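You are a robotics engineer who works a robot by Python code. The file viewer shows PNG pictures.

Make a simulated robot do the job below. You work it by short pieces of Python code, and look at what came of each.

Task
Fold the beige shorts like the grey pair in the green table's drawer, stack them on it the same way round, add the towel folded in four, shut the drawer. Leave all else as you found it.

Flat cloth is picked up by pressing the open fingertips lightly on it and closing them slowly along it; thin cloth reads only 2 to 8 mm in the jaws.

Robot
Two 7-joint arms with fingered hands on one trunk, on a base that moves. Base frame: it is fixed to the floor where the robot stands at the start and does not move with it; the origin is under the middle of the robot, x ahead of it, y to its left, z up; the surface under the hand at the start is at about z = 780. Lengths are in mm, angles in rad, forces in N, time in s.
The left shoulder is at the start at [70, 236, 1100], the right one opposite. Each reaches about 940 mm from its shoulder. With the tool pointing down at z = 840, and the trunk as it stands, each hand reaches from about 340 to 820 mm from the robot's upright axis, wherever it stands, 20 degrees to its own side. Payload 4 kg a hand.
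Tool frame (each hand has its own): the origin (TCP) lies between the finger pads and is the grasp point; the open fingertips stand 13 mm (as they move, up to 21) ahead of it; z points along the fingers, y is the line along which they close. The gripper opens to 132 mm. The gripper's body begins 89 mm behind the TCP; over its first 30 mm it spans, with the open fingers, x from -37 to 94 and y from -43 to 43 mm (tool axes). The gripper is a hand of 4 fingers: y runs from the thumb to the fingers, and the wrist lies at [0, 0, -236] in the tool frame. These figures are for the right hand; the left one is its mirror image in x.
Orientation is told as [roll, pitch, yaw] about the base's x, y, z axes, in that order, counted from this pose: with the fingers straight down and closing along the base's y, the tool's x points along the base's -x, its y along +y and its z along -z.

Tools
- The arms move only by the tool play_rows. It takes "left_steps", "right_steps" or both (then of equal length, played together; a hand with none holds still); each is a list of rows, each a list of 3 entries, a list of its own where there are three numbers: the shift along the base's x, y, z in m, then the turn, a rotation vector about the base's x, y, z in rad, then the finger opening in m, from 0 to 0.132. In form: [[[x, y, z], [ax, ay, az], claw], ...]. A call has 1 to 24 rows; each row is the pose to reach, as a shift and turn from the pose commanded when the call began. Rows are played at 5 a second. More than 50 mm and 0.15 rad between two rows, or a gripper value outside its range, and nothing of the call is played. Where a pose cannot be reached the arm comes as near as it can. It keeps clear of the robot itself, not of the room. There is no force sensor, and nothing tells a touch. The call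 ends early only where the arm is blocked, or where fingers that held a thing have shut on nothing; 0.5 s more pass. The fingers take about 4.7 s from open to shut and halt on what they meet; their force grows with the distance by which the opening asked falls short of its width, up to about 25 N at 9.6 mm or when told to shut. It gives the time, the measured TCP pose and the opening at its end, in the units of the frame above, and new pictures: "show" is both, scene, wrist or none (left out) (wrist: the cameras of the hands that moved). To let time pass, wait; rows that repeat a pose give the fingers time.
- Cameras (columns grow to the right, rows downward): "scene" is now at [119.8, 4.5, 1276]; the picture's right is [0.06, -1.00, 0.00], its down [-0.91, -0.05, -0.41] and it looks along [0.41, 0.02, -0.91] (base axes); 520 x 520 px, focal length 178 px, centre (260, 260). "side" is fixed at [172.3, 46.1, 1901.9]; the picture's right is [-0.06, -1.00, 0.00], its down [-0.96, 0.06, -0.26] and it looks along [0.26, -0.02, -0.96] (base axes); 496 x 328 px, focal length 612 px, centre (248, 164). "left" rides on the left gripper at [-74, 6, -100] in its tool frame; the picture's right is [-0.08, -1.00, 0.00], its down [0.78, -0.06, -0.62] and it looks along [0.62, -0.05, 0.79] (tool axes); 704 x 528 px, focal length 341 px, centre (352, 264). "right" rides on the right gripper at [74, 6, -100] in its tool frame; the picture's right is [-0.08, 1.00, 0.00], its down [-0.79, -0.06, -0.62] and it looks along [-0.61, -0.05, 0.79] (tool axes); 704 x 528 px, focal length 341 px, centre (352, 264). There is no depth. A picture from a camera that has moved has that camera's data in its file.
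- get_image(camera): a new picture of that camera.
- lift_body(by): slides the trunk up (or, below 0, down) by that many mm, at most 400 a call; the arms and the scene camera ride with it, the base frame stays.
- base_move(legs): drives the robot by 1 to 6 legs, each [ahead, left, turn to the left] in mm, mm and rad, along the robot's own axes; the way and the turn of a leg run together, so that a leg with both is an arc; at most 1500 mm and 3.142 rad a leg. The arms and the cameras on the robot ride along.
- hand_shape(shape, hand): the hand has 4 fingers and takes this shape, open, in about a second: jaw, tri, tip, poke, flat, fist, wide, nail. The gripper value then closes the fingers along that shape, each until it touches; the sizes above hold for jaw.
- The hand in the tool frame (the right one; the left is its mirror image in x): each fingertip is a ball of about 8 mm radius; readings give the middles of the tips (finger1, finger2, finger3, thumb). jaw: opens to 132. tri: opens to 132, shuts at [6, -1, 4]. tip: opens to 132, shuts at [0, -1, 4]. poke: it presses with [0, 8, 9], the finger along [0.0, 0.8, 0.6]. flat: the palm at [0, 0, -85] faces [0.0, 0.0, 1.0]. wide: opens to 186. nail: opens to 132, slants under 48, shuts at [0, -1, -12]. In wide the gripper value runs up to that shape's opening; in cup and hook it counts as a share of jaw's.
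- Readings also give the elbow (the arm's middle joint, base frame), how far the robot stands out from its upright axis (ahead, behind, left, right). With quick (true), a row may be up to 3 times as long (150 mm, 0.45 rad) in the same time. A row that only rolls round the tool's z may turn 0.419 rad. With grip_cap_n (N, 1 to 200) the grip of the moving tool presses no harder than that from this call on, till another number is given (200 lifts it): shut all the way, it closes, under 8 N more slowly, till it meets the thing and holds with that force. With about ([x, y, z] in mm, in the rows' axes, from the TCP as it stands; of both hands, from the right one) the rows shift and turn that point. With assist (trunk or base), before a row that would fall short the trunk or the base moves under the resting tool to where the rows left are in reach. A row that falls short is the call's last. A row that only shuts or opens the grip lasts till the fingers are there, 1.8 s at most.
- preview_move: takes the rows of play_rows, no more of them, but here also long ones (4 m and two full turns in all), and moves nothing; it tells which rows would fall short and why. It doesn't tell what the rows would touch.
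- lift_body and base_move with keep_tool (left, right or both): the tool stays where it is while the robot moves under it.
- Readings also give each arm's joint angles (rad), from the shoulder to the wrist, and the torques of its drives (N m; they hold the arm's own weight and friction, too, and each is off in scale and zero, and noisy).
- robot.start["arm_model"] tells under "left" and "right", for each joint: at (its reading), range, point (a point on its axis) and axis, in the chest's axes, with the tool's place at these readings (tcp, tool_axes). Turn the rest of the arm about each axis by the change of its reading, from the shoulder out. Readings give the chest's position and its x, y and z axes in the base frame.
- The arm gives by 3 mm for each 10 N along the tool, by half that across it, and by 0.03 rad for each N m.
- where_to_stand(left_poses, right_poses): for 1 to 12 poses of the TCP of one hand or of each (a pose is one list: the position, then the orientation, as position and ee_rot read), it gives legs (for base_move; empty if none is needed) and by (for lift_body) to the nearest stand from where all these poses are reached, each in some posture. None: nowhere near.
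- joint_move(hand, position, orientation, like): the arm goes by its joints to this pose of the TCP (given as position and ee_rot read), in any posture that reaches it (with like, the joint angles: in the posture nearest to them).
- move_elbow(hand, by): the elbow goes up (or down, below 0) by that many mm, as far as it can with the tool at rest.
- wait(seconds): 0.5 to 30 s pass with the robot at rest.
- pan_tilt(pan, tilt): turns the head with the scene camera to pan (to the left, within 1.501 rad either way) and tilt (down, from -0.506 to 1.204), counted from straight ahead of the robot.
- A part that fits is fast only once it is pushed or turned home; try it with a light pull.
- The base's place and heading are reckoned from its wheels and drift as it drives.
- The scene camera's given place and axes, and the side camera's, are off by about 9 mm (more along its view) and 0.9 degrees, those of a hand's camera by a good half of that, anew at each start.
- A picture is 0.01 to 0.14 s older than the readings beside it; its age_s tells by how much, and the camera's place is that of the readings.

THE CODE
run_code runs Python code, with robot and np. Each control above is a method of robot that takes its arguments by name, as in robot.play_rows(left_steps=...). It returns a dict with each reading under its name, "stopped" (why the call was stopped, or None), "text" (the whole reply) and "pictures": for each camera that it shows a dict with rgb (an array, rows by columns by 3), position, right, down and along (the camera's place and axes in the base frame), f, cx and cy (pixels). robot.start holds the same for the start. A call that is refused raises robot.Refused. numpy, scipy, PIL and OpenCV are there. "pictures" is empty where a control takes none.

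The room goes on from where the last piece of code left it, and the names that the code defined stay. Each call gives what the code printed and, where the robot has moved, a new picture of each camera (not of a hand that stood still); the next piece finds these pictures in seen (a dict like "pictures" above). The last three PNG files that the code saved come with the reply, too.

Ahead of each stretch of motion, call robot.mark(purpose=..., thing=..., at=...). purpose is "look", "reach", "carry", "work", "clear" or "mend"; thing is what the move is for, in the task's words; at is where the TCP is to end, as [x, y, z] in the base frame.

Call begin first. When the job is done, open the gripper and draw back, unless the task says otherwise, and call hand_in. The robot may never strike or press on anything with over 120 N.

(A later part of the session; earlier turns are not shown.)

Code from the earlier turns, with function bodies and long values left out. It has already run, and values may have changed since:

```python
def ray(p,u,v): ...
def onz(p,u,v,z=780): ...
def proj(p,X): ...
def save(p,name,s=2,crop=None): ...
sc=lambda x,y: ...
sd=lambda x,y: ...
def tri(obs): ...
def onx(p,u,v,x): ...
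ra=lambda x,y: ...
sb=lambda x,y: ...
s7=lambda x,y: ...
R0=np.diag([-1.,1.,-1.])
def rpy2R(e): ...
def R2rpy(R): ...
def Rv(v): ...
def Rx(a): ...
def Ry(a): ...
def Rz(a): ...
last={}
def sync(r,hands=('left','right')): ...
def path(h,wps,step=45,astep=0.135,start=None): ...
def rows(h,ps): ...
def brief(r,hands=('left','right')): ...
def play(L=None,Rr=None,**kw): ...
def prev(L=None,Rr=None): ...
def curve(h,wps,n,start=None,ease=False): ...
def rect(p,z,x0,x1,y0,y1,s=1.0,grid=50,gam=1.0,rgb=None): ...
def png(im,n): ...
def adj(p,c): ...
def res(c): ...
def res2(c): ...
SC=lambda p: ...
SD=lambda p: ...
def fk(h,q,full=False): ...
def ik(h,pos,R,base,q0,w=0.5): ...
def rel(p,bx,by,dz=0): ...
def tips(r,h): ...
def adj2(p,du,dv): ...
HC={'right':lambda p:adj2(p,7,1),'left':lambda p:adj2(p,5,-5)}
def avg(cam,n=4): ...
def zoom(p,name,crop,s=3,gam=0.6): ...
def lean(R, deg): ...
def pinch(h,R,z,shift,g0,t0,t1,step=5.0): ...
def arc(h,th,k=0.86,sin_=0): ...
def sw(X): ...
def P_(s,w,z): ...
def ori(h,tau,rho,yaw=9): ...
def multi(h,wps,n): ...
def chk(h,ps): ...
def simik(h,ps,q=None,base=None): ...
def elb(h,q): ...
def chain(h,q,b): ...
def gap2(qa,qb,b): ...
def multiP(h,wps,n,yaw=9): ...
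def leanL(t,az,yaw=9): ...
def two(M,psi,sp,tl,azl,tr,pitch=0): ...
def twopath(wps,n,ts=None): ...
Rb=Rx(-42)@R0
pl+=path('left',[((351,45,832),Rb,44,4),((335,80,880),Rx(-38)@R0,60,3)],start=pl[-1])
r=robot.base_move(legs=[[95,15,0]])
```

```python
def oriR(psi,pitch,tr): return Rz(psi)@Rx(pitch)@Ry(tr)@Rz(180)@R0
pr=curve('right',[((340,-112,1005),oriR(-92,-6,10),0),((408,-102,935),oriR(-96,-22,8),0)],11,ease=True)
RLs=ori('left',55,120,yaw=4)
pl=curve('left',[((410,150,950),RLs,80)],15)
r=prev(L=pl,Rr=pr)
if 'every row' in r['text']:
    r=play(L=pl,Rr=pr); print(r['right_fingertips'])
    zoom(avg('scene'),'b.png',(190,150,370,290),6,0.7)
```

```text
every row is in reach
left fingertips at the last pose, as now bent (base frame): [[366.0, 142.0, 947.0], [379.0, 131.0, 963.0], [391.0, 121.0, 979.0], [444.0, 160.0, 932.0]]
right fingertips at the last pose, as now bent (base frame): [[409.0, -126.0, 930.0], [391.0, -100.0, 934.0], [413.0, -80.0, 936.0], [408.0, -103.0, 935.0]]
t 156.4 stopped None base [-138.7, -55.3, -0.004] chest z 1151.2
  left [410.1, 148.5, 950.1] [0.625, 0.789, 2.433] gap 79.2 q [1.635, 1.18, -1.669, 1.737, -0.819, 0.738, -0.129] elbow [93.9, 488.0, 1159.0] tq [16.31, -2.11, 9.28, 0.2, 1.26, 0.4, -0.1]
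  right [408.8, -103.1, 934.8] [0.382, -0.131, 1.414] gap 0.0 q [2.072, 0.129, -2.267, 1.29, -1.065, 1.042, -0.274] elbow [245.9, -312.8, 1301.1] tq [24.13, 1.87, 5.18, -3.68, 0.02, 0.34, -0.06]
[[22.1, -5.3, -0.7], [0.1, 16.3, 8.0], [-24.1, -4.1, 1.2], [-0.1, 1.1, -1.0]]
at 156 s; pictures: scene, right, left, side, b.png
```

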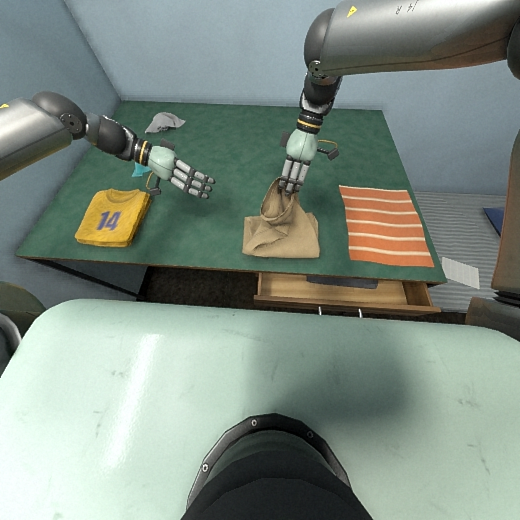

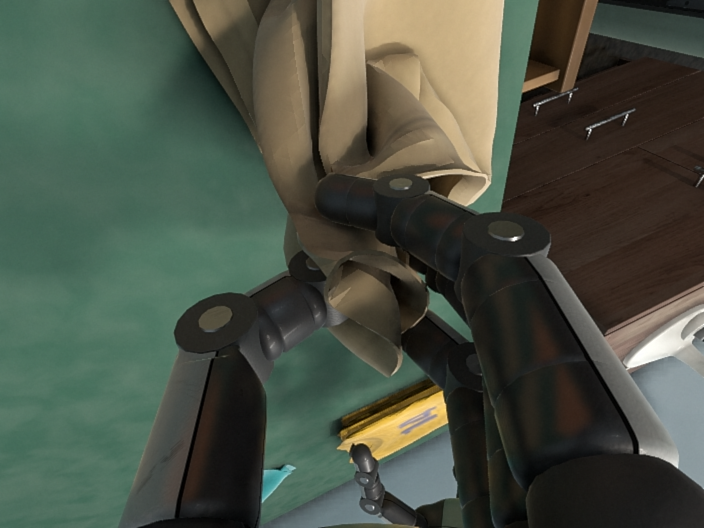

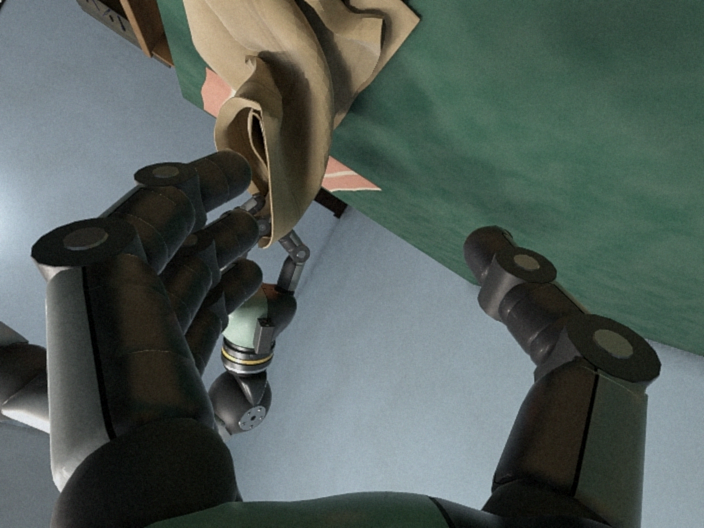

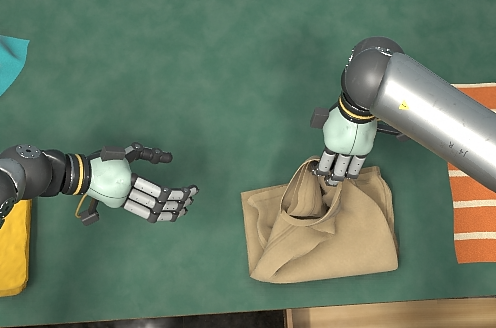

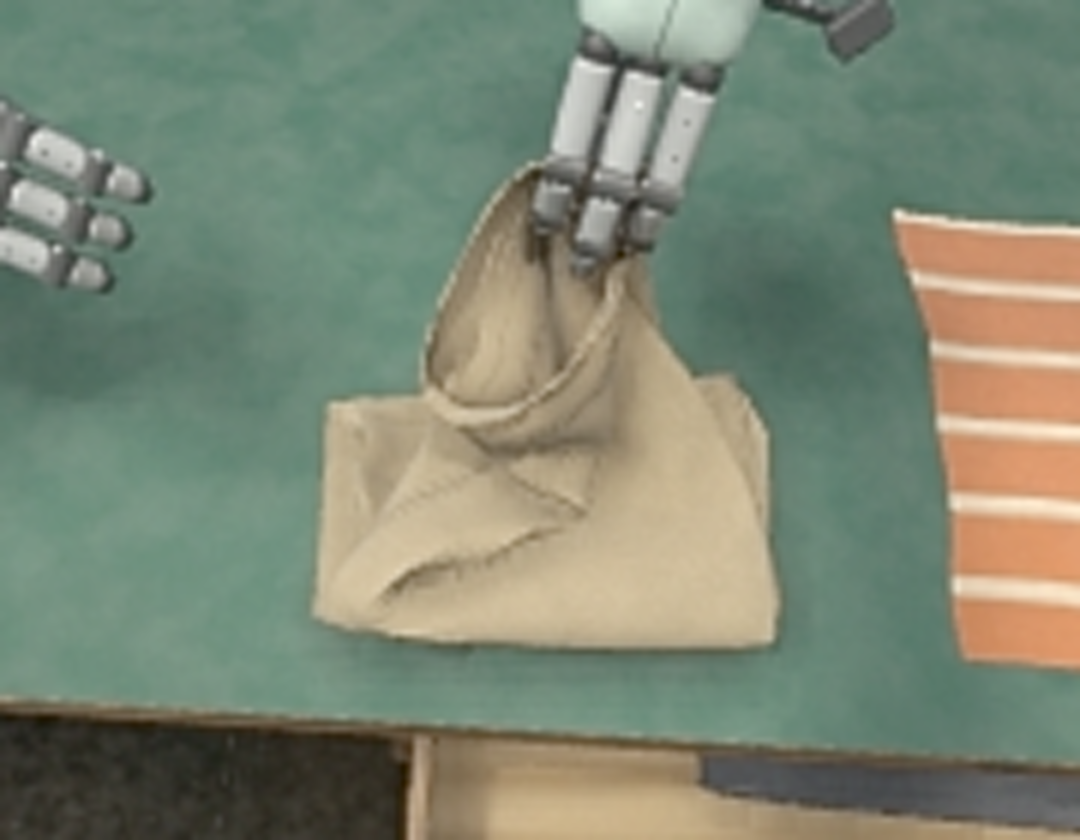

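```python
P21={k:avg(k) for k in ('scene','side','left','right')}
zoom(P21['side'],'a.png',(235,140,405,295),6.5,0.8)
zoom(P21['left'],'b.png',(170,0,430,270),4,0.7)
zoom(P21['right'],'c.png',(300,20,520,240),4.5,0.7)
```

```text
at 156 s; pictures: a.png, b.png, c.png
```

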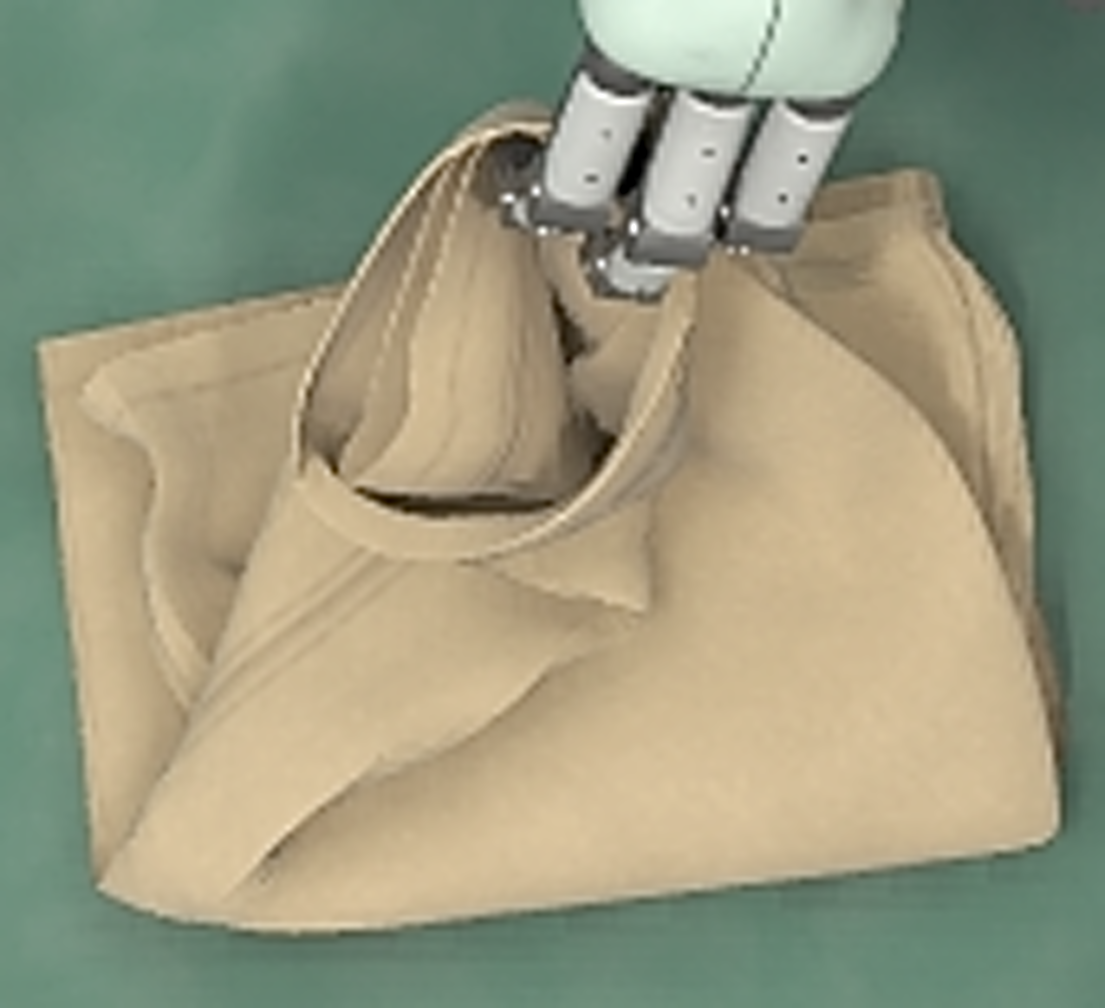

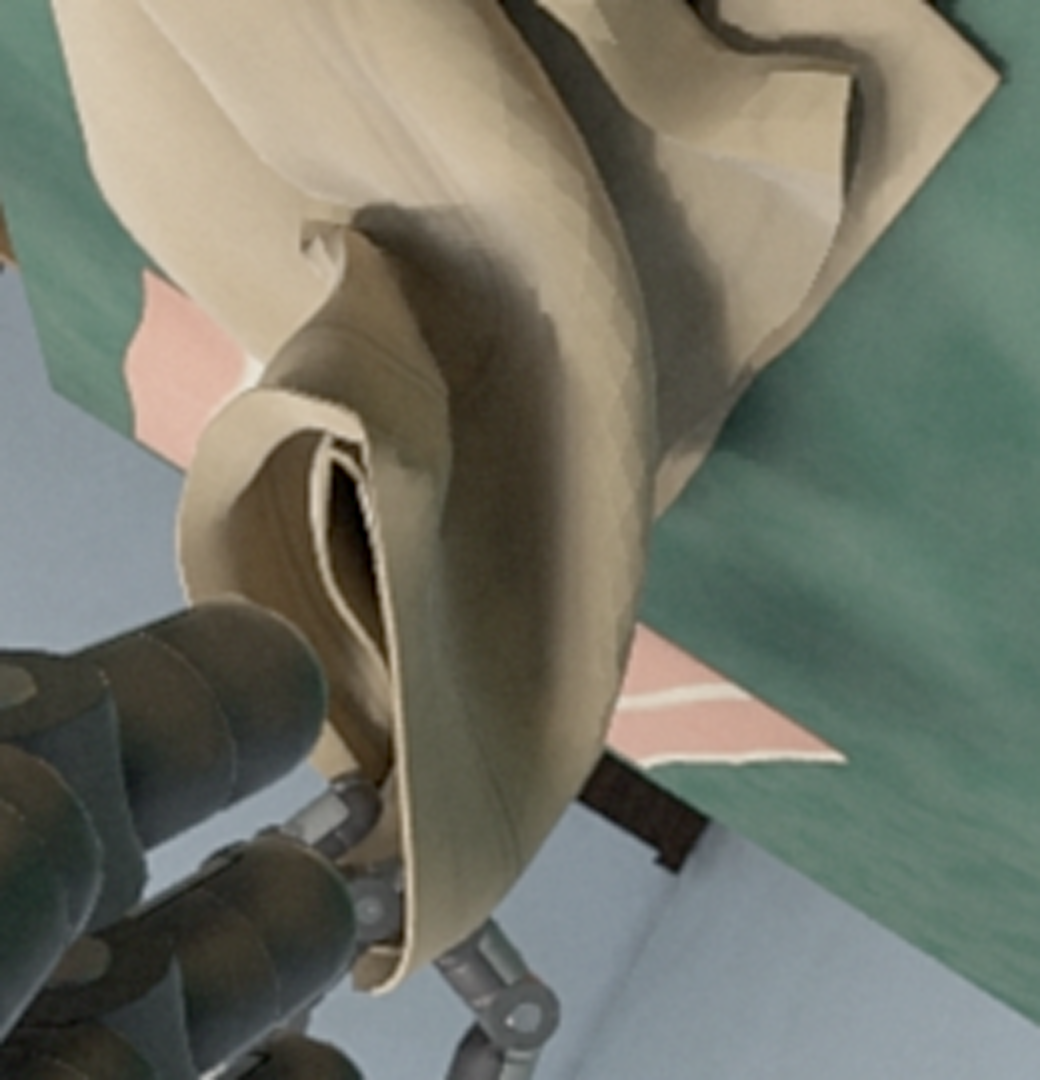

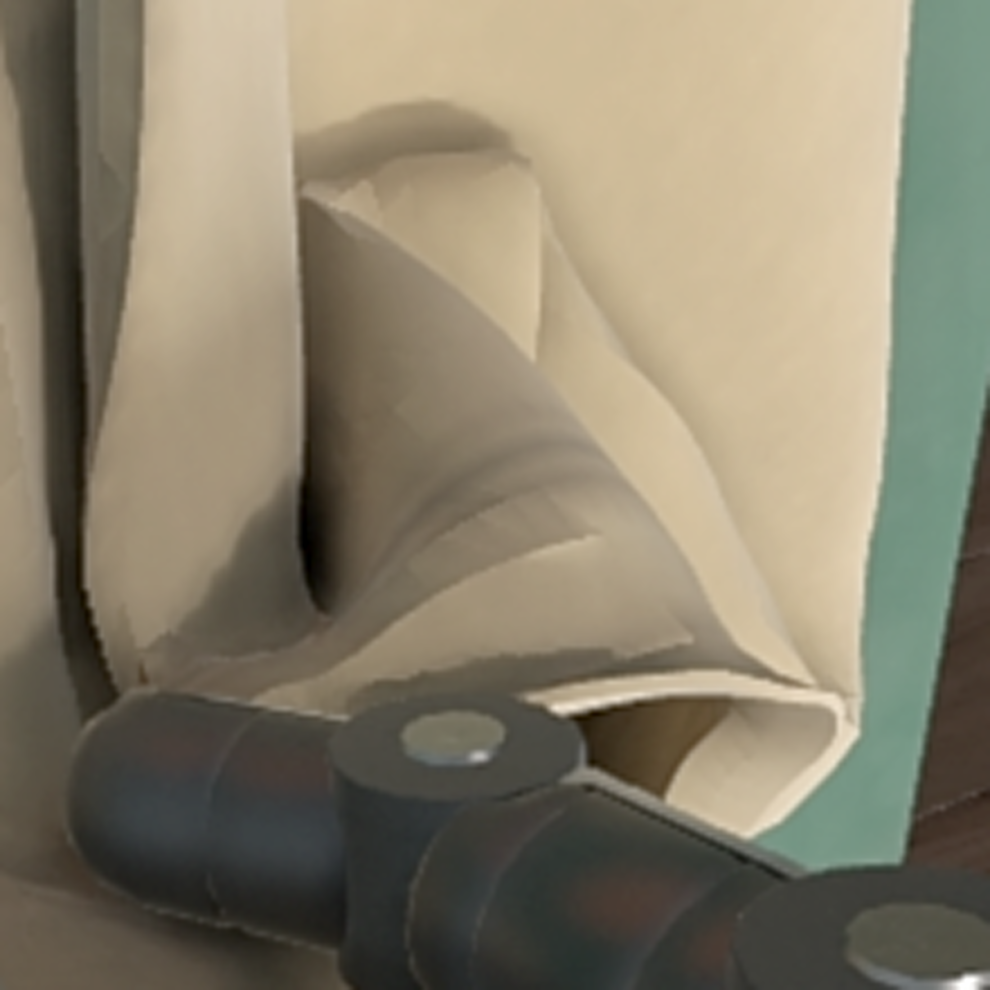

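```python
pR=HC['right'](P21['right']); pL=HC['left'](P21['left']); pS=SD(P21['side']); pC=SC(P21['scene'])
s_=lambda x,y:(235+x/6.5-.4,140+y/6.5-.4); l_=lambda x,y:(170+x/4-.4,y/4-.4); r_=lambda x,y:(300+x/4.5-.4,20+y/4.5-.4); c_=lambda x,y:(190+x/6-.4,150+y/6-.4)
print('kink',tri([(pS,*s_(305,460)),(pL,*l_(360,430))]))
print('kink',tri([(pC,*c_(430,385)),(pL,*l_(360,430))]))
print('inner end',tri([(pS,*s_(342,478)),(pL,*l_(332,448))]))
print('ring rear',tri([(pS,*s_(440,545)),(pL,*l_(240,405))]), tri([(pS,*s_(440,555)),(pR,*r_(850,725))]))
print('ring right',tri([(pS,*s_(610,465)),(pL,*l_(180,520))]))
print('A edge',tri([(pS,*s_(345,290)),(pL,*l_(395,700))]),tri([(pS,*s_(490,130)),(pL,*l_(395,985))]))
print('band bottom at seam',tri([(pS,*s_(400,560)),(pL,*l_(350,230))]))
for q in [(102,888),(300,930),(700,890),(1055,838)]: print('fold',onz(pS,*s_(*q),800))
```

```text
kink (array([356.8, -23.5, 879.6]), [array([ 0. , -0.2]), array([-0.4, -0.4])])
kink (array([355.2, -24.8, 877.7]), [array([ 0.2, -0.8]), array([-1.3, -3.5])])
inner end (array([352.5, -32.6, 883. ]), [array([ 0., -1.]), array([-1.9, -1.8])])
ring rear (array([333.7, -56.6, 880.3]), [array([ 0. , -0.7]), array([-1.3, -1.2])]) (array([322. , -61.4, 889.2]), [array([4. , 3.7]), array([-10.1,  13.1])])
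ring right (array([339.5, -97.6, 902.7]), [array([-0.2,  4.4]), array([6.5, 5.8])])
A edge (array([389.3, -33.9, 920.1]), [array([0.2, 1.4]), array([2. , 1.9])]) (array([418.7, -66.6, 973.5]), [array([-0.3, -1.3]), array([-1.8, -1.5])])
band bottom at seam (array([336.6, -49.7, 839.4]), [array([ 0. , -0.5]), array([-1., -1.])])
fold [257.1  34.2 800. ]
fold [243.  -18.5 800. ]
fold [ 247.7 -127.3  800. ]
fold [ 256.3 -224.8  800. ]
at 156 s; pictures: none, as the robot has not moved
```

```python
def oriL(psi,pitch,tl): return Rz(psi)@Rx(pitch)@Ry(-tl)@Rz(180)@R0
Rg=oriL(-72,0,45); T=np.array([355,-45,866.])
pl=curve('left',[(T-Rg[:,2]*95+[0,10,0],Rg,90),(T-Rg[:,2]*45,Rg,90),(T,Rg,90)],12,ease=True)
b=(*last['robot x, y, heading'],last['chest position'][2])
oa=simik('left',pl); qb=np.array(last['right_joint angles'])
print([round(gap2(a[0],qb,b)) for a in oa],[round(a[1]) for a in oa])
r=prev(L=pl)
if 'every row' in r['text']:
    robot.mark(purpose="reach",thing="beige shorts (waistband)",at=T.tolist())
    r=play(L=pl)
    zoom(avg('side'),'a.png',(215,140,405,295),6,0.8)
```

```text
[221, 209, 194, 179, 163, 146, 128, 111, 97, 88, 82, 79] [0, 0, 0, 0, 0, 0, 0, 0, 0, 0, 0, 0]
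every row is in reach
left fingertips at the last pose, as now bent (base frame): [[306.0, -49.0, 846.0], [312.0, -64.0, 863.0], [316.0, -80.0, 879.0], [403.0, -34.0, 863.0]]
t 159.2 stopped None base [-138.7, -55.3, -0.004] chest z 1150.5
  left [355.9, -46.5, 866.4] [0.0, 0.789, 1.883] gap 87.9 q [1.522, 0.869, -1.726, 2.136, -0.63, -0.096, -0.093] elbow [180.0, 423.9, 1133.9] tq [16.94, -0.55, 8.28, 1.93, 1.63, -0.11, -0.17]
at 159 s; pictures: scene, left, side, a.png
```

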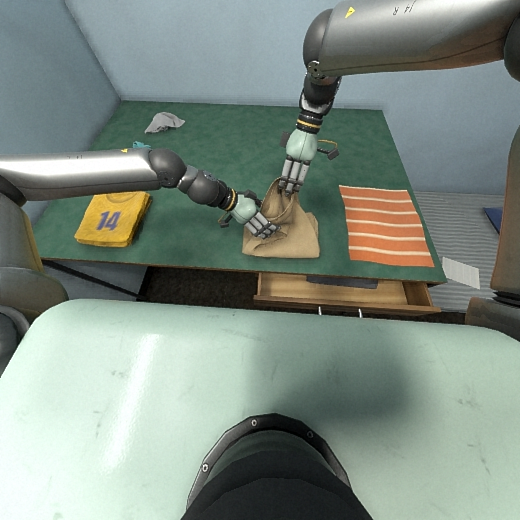

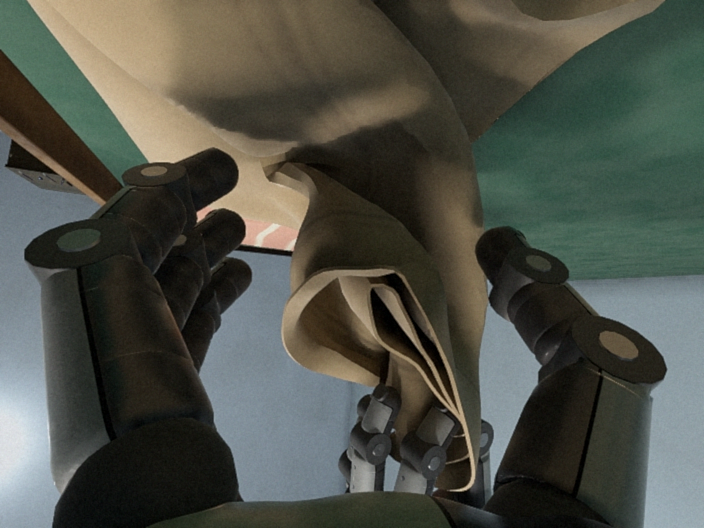

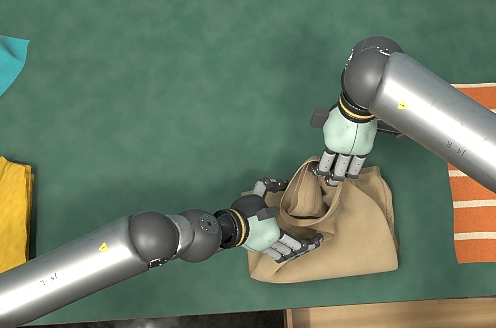

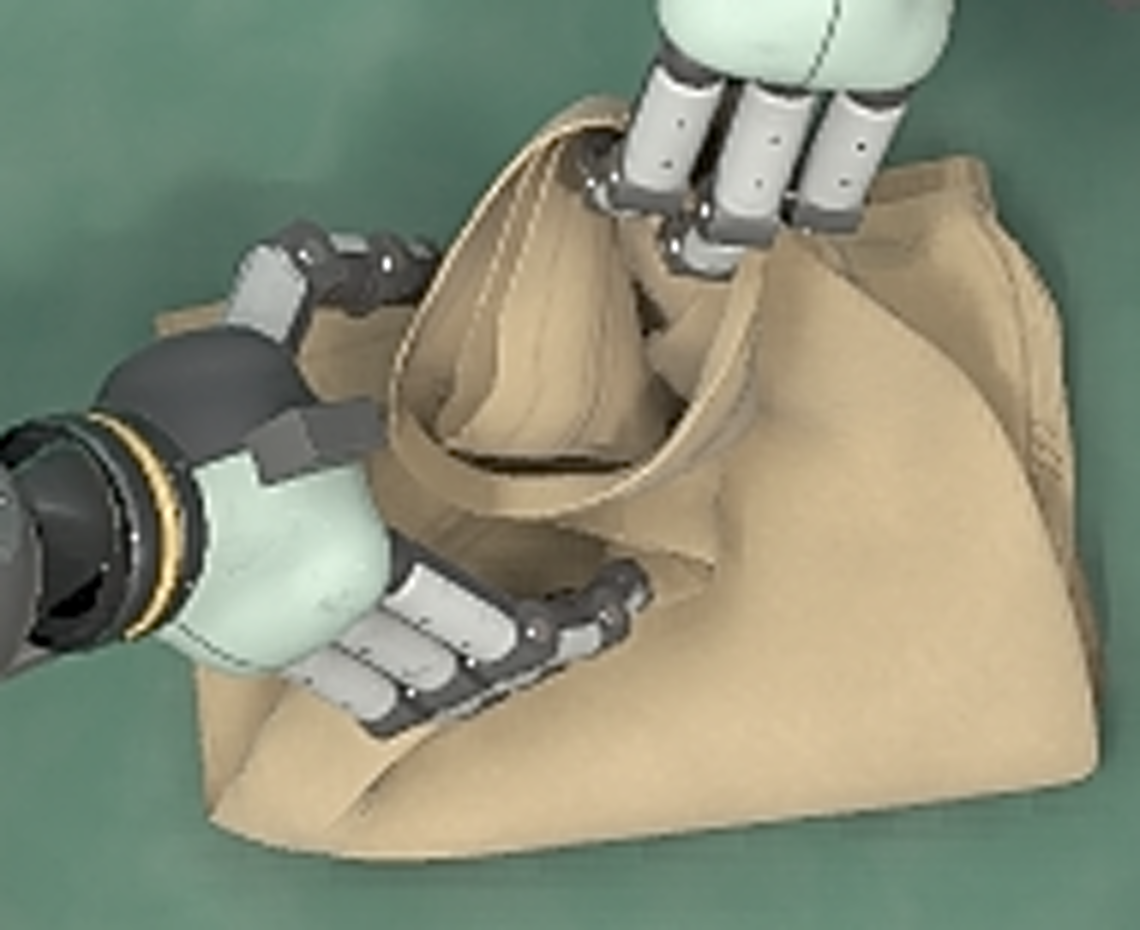

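```python
T2=T+[2,4,4]
pl=path('left',[(T2,Rg,70,3)])
pl+=[(T2,Rg,0)]*14
r=play(L=pl); print(r['left_fingertips'])
zoom(avg('side'),'a.png',(215,140,405,295),6,0.8)
```

```text
t 165.8 stopped None base [-138.7, -55.3, -0.004] chest z 1150.5
  left [357.2, -42.7, 870.7] [0.0, 0.79, 1.883] gap 0.0 q [1.531, 0.88, -1.721, 2.136, -0.637, -0.082, -0.091] elbow [178.0, 425.9, 1135.8] tq [16.75, -0.65, 7.94, 1.88, 1.16, 0.09, -0.14]
[[-23.0, -9.6, -1.0], [-0.5, 8.1, 8.1], [23.2, -7.2, 1.5], [0.3, -10.7, 3.4]]
at 166 s; pictures: scene, left, side, a.png
```

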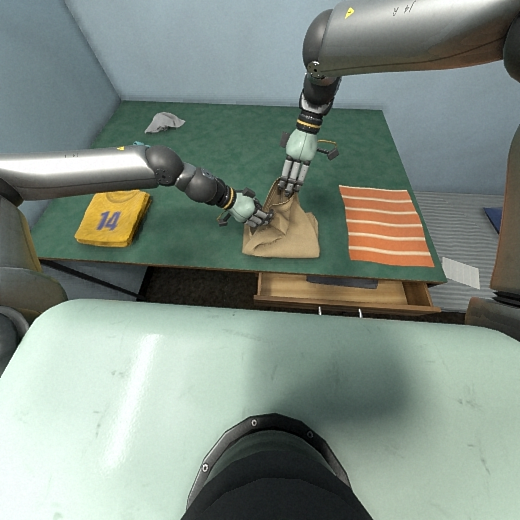

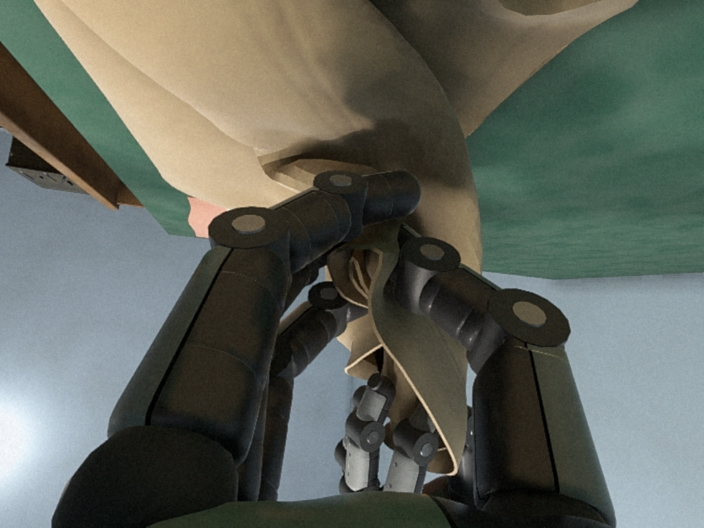

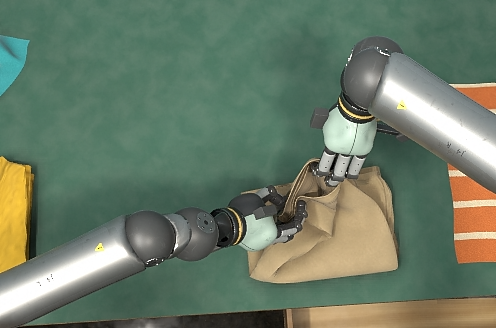

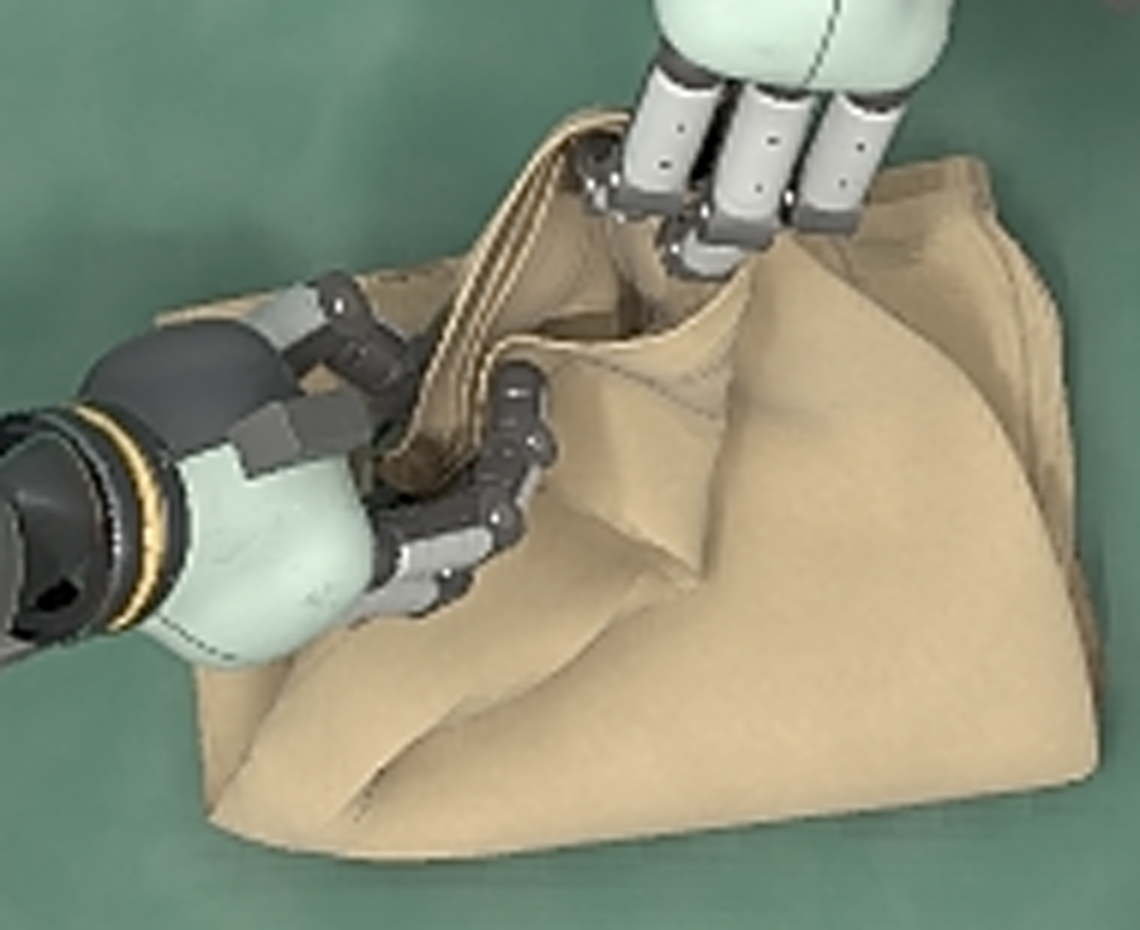

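```python
robot.mark(purpose="work",thing="beige shorts (cross fold)",at=[432,25,935])
pl=curve('left',[((385,-5,905),oriL(-80,-8,42),0),((428,26,938),oriL(-86,-22,38),0)],10,ease=True)
pr=curve('right',[((428,-100,932),oriR(-86,-25,8),0)],10,ease=True)
r=prev(L=pl,Rr=pr)
if 'every row' in r['text']:
    r=play(L=pl,Rr=pr); print(r['left_fingertips'],r['right_fingertips'])
    zoom(avg('side'),'a.png',(215,120,415,300),5.5,0.8)
```

```text
every row is in reach
left fingertips at the last pose, as now bent (base frame): [[431.0, 44.0, 922.0], [419.0, 19.0, 935.0], [441.0, 6.0, 947.0], [438.0, 24.0, 932.0]]
right fingertips at the last pose, as now bent (base frame): [[433.0, -123.0, 927.0], [411.0, -101.0, 931.0], [430.0, -78.0, 932.0], [428.0, -101.0, 933.0]]
t 168.3 stopped None base [-138.7, -55.3, -0.004] chest z 1150.5
  left [427.9, 23.0, 938.2] [0.476, 0.607, 1.92] gap 0.0 q [1.77, 0.618, -1.803, 1.405, -1.075, 0.848, -0.382] elbow [229.0, 355.0, 1203.1] tq [23.01, 0.04, 7.8, -2.34, 0.23, 0.21, -0.12]
  right [428.5, -99.7, 932.1] [0.438, -0.127, 1.587] gap 0.0 q [2.059, -0.093, -2.531, 1.056, -0.979, 1.335, -0.496] elbow [248.1, -242.0, 1289.9] tq [23.7, 4.74, 0.54, -4.09, -0.69, -0.14, -0.04]
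[[-23.0, -9.6, -1.0], [-0.1, 10.3, 8.9], [23.3, -5.5, 2.1], [1.0, -5.2, 0.7]] [[22.1, -5.3, -0.7], [0.1, 16.3, 8.0], [-22.9, -3.6, 1.3], [-0.1, 1.1, -1.0]]
at 168 s; pictures: scene, right, left, side, a.png
```

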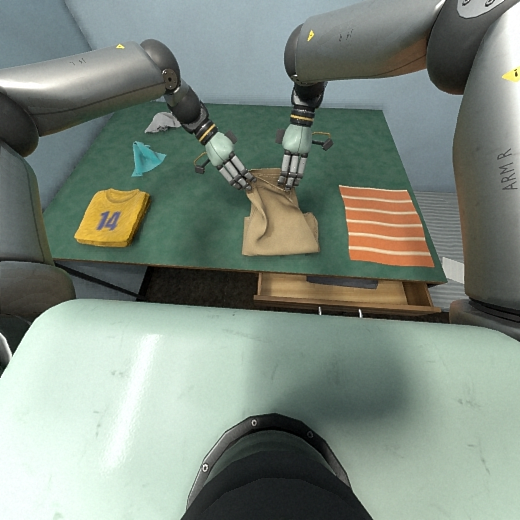

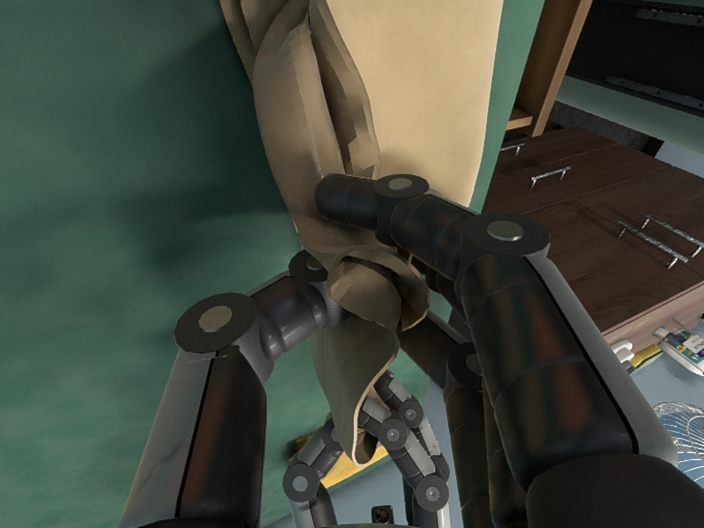

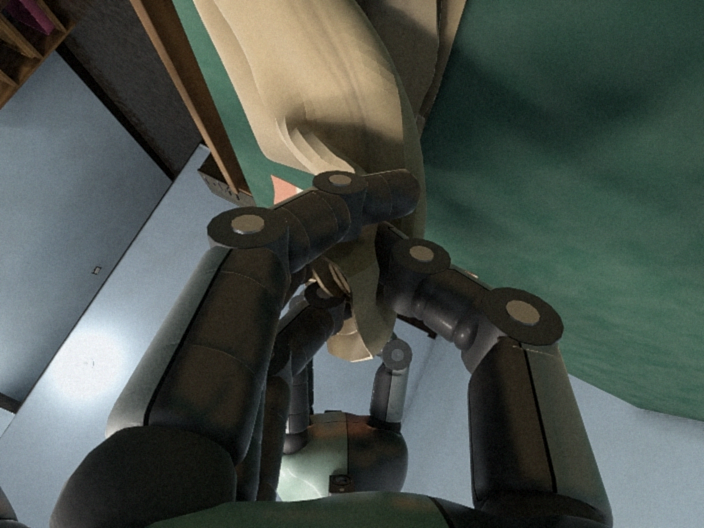

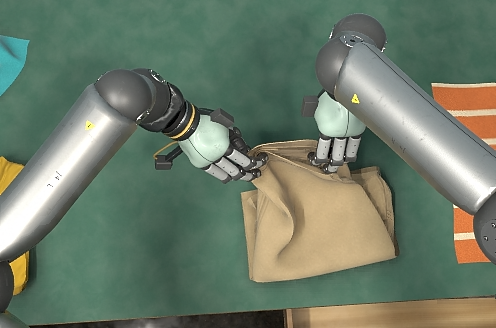

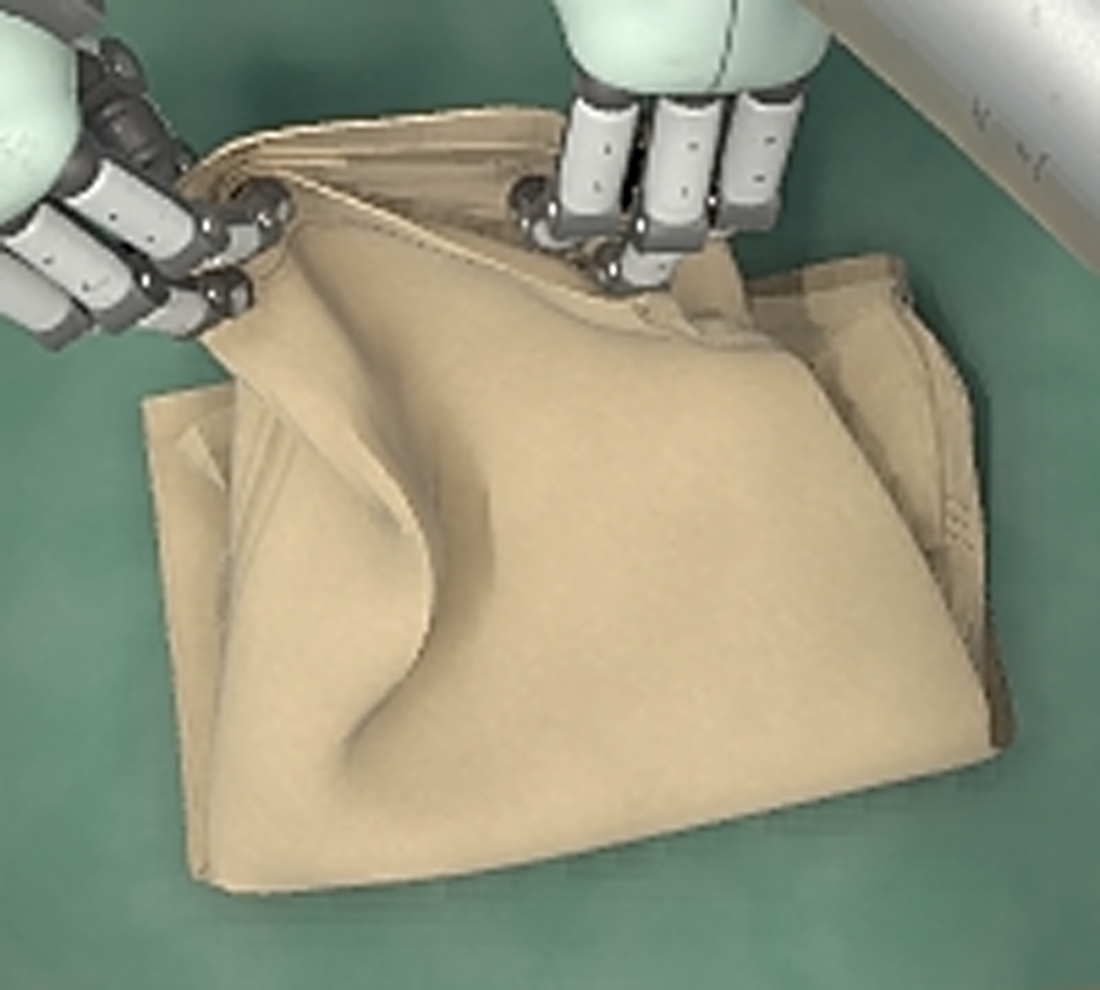

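```python
for pit,tr in ((-22,14),(-16,14),(-10,12)):
    pl=curve('left',[((468,28,885),oriL(-85,-26,38),0),((492,30,826),oriL(-85,-28,38),0)],9,ease=True)
    pr=curve('right',[((456,-99,880),oriR(-85,(pit-25)/2,tr),0),((473,-98,822),oriR(-85,pit,tr),0)],9,ease=True)
    r=prev(L=pl,Rr=pr)
    if 'every row' in r['text']: break
print(pit,tr)
if 'every row' in r['text']:
    r=play(L=pl,Rr=pr); print(r['left_fingertips'],r['right_fingertips'])
    png(rect(SD(avg('side')),795,180,570,-330,100,2.6),'a.png')
```

```text
every row is in reach
left fingertips at the last pose, as now bent (base frame): [[493.0, 48.0, 810.0], [480.0, 22.0, 825.0], [504.0, 10.0, 834.0], [497.0, 29.0, 823.0]]
right fingertips at the last pose, as now bent (base frame): [[478.0, -121.0, 814.0], [456.0, -98.0, 820.0], [477.0, -76.0, 824.0], [473.0, -99.0, 823.0]]
-22 14
t 170.6 stopped None base [-138.7, -55.3, -0.004] chest z 1150.5
  left [492.4, 25.4, 827.4] [0.595, 0.579, 1.999] gap 0.0 q [1.609, 0.265, -2.135, 0.77, -0.956, 1.206, -0.567] elbow [274.9, 244.1, 1147.0] tq [26.83, 2.74, 3.73, -4.97, 0.02, -0.36, 0.0]
  right [473.9, -96.8, 822.2] [0.394, -0.229, 1.571] gap 0.0 q [1.759, -0.106, -2.541, 0.757, -0.904, 1.26, -0.56] elbow [273.9, -237.9, 1189.8] tq [25.56, 3.49, 0.21, -3.32, -1.06, 0.05, -0.15]
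[[-22.9, -10.0, -1.3], [-0.7, 12.6, 9.0], [22.9, -2.3, 4.5], [-0.3, -4.9, 0.5]] [[22.7, -5.5, -0.2], [0.1, 16.3, 8.0], [-22.9, -3.6, 1.3], [-0.1, 1.1, -1.0]]
at 171 s; pictures: scene, right, left, side, a.png
```

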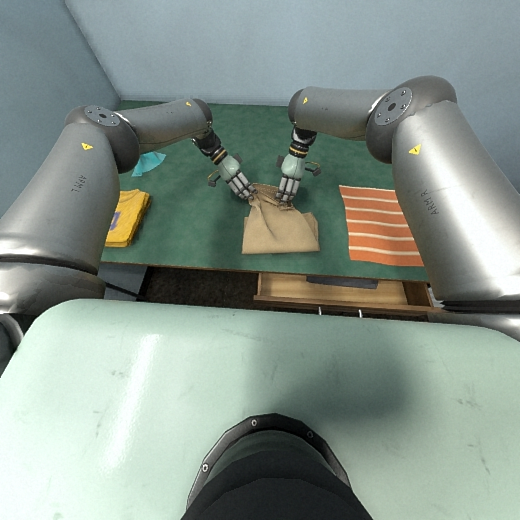

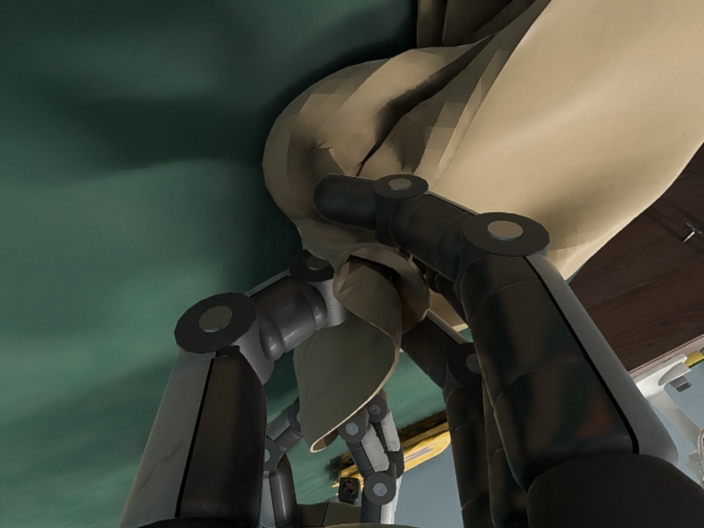

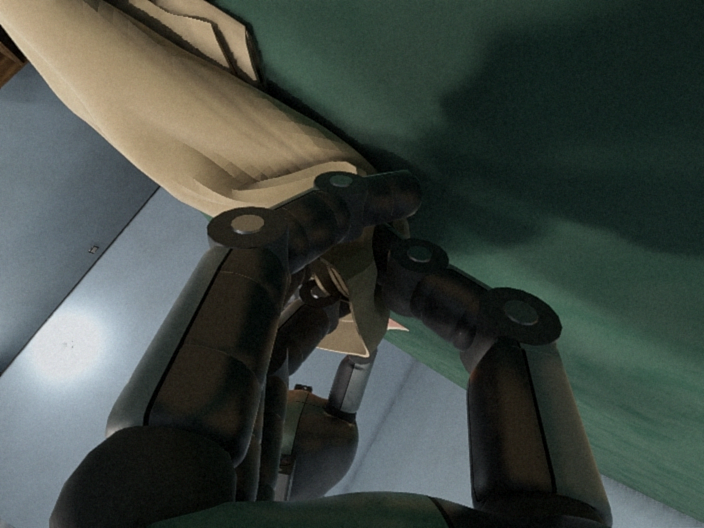

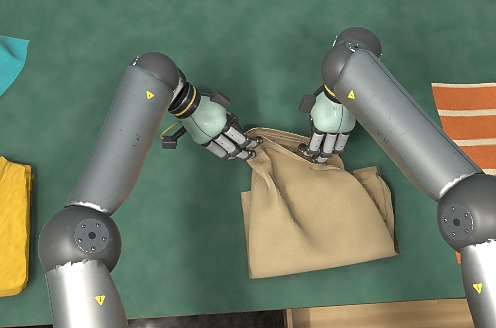

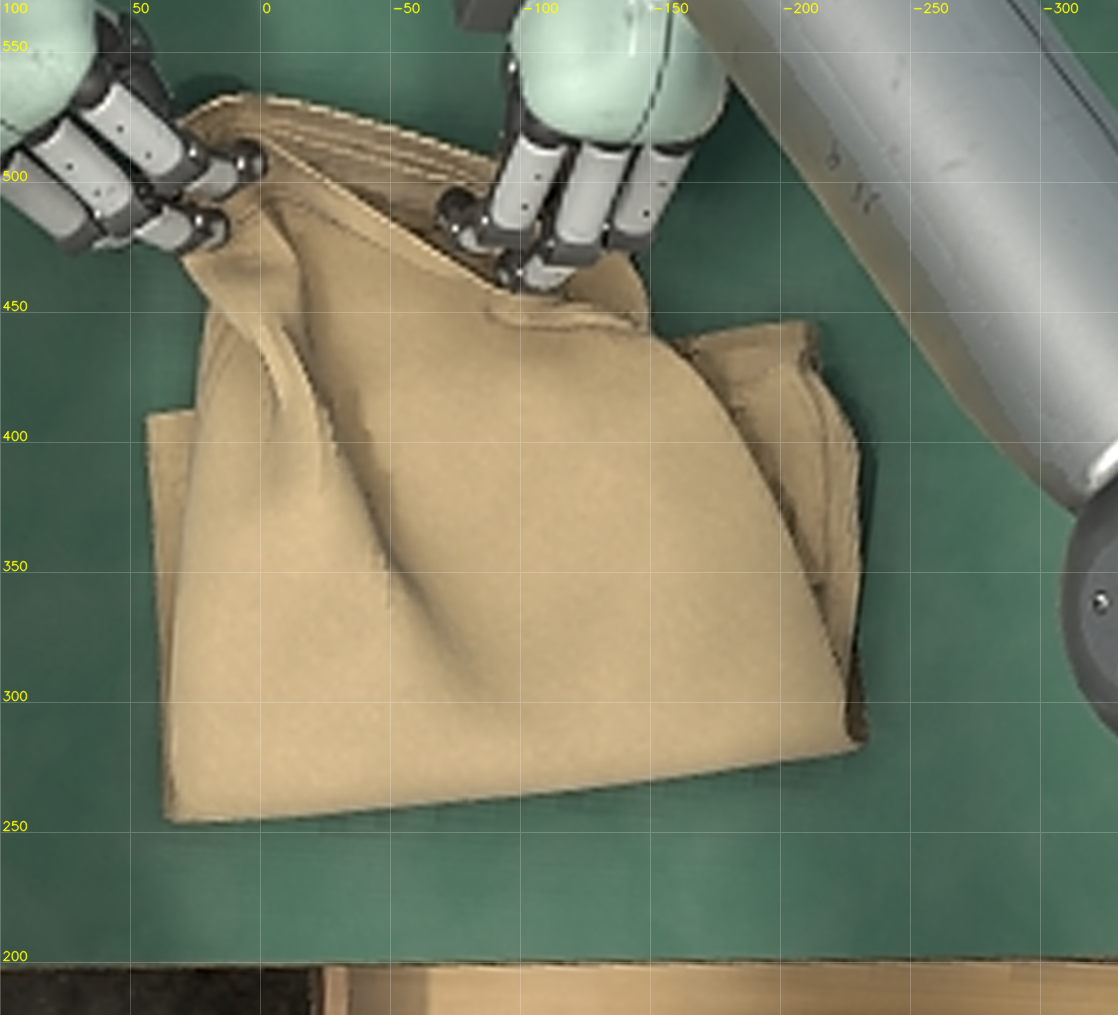

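```python
pl=curve('left',[((440,38,875),oriL(-85,-24,38),0),((425,44,885),oriL(-84,-24,38),0),((462,52,826),oriL(-84,-28,38),0)],11)
pr=curve('right',[((425,-90,872),oriR(-85,-22,14),0),((410,-85,882),oriR(-84,-22,14),0),((450,-79,820),oriR(-84,-26,14),0)],11)
r=prev(L=pl,Rr=pr)
if 'every row' in r['text']:
    r=play(L=pl,Rr=pr)
    png(rect(SD(avg('side')),795,180,570,-330,100,2.6),'a.png')
```

```text
every row is in reach
left fingertips at the last pose, as now bent (base frame): [[463.0, 70.0, 810.0], [449.0, 44.0, 826.0], [472.0, 31.0, 835.0], [467.0, 51.0, 823.0]]
right fingertips at the last pose, as now bent (base frame): [[456.0, -102.0, 812.0], [433.0, -80.0, 820.0], [454.0, -57.0, 822.0], [450.0, -80.0, 821.0]]
t 173.3 stopped None base [-138.6, -55.3, -0.004] chest z 1150.4
  left [461.9, 47.5, 827.7] [0.6, 0.578, 2.023] gap 0.0 q [1.602, 0.449, -1.972, 1.011, -1.038, 1.016, -0.574] elbow [257.8, 303.0, 1148.1] tq [24.96, 2.54, 5.58, -2.9, -0.12, -0.27, 0.0]
  right [449.2, -77.3, 820.7] [0.466, -0.224, 1.565] gap 0.0 q [1.77, -0.129, -2.543, 0.808, -0.864, 1.299, -0.485] elbow [271.9, -230.2, 1193.0] tq [24.04, 3.61, 0.37, -3.32, -0.91, 0.05, -0.01]
at 173 s; pictures: scene, right, left, side, a.png
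```

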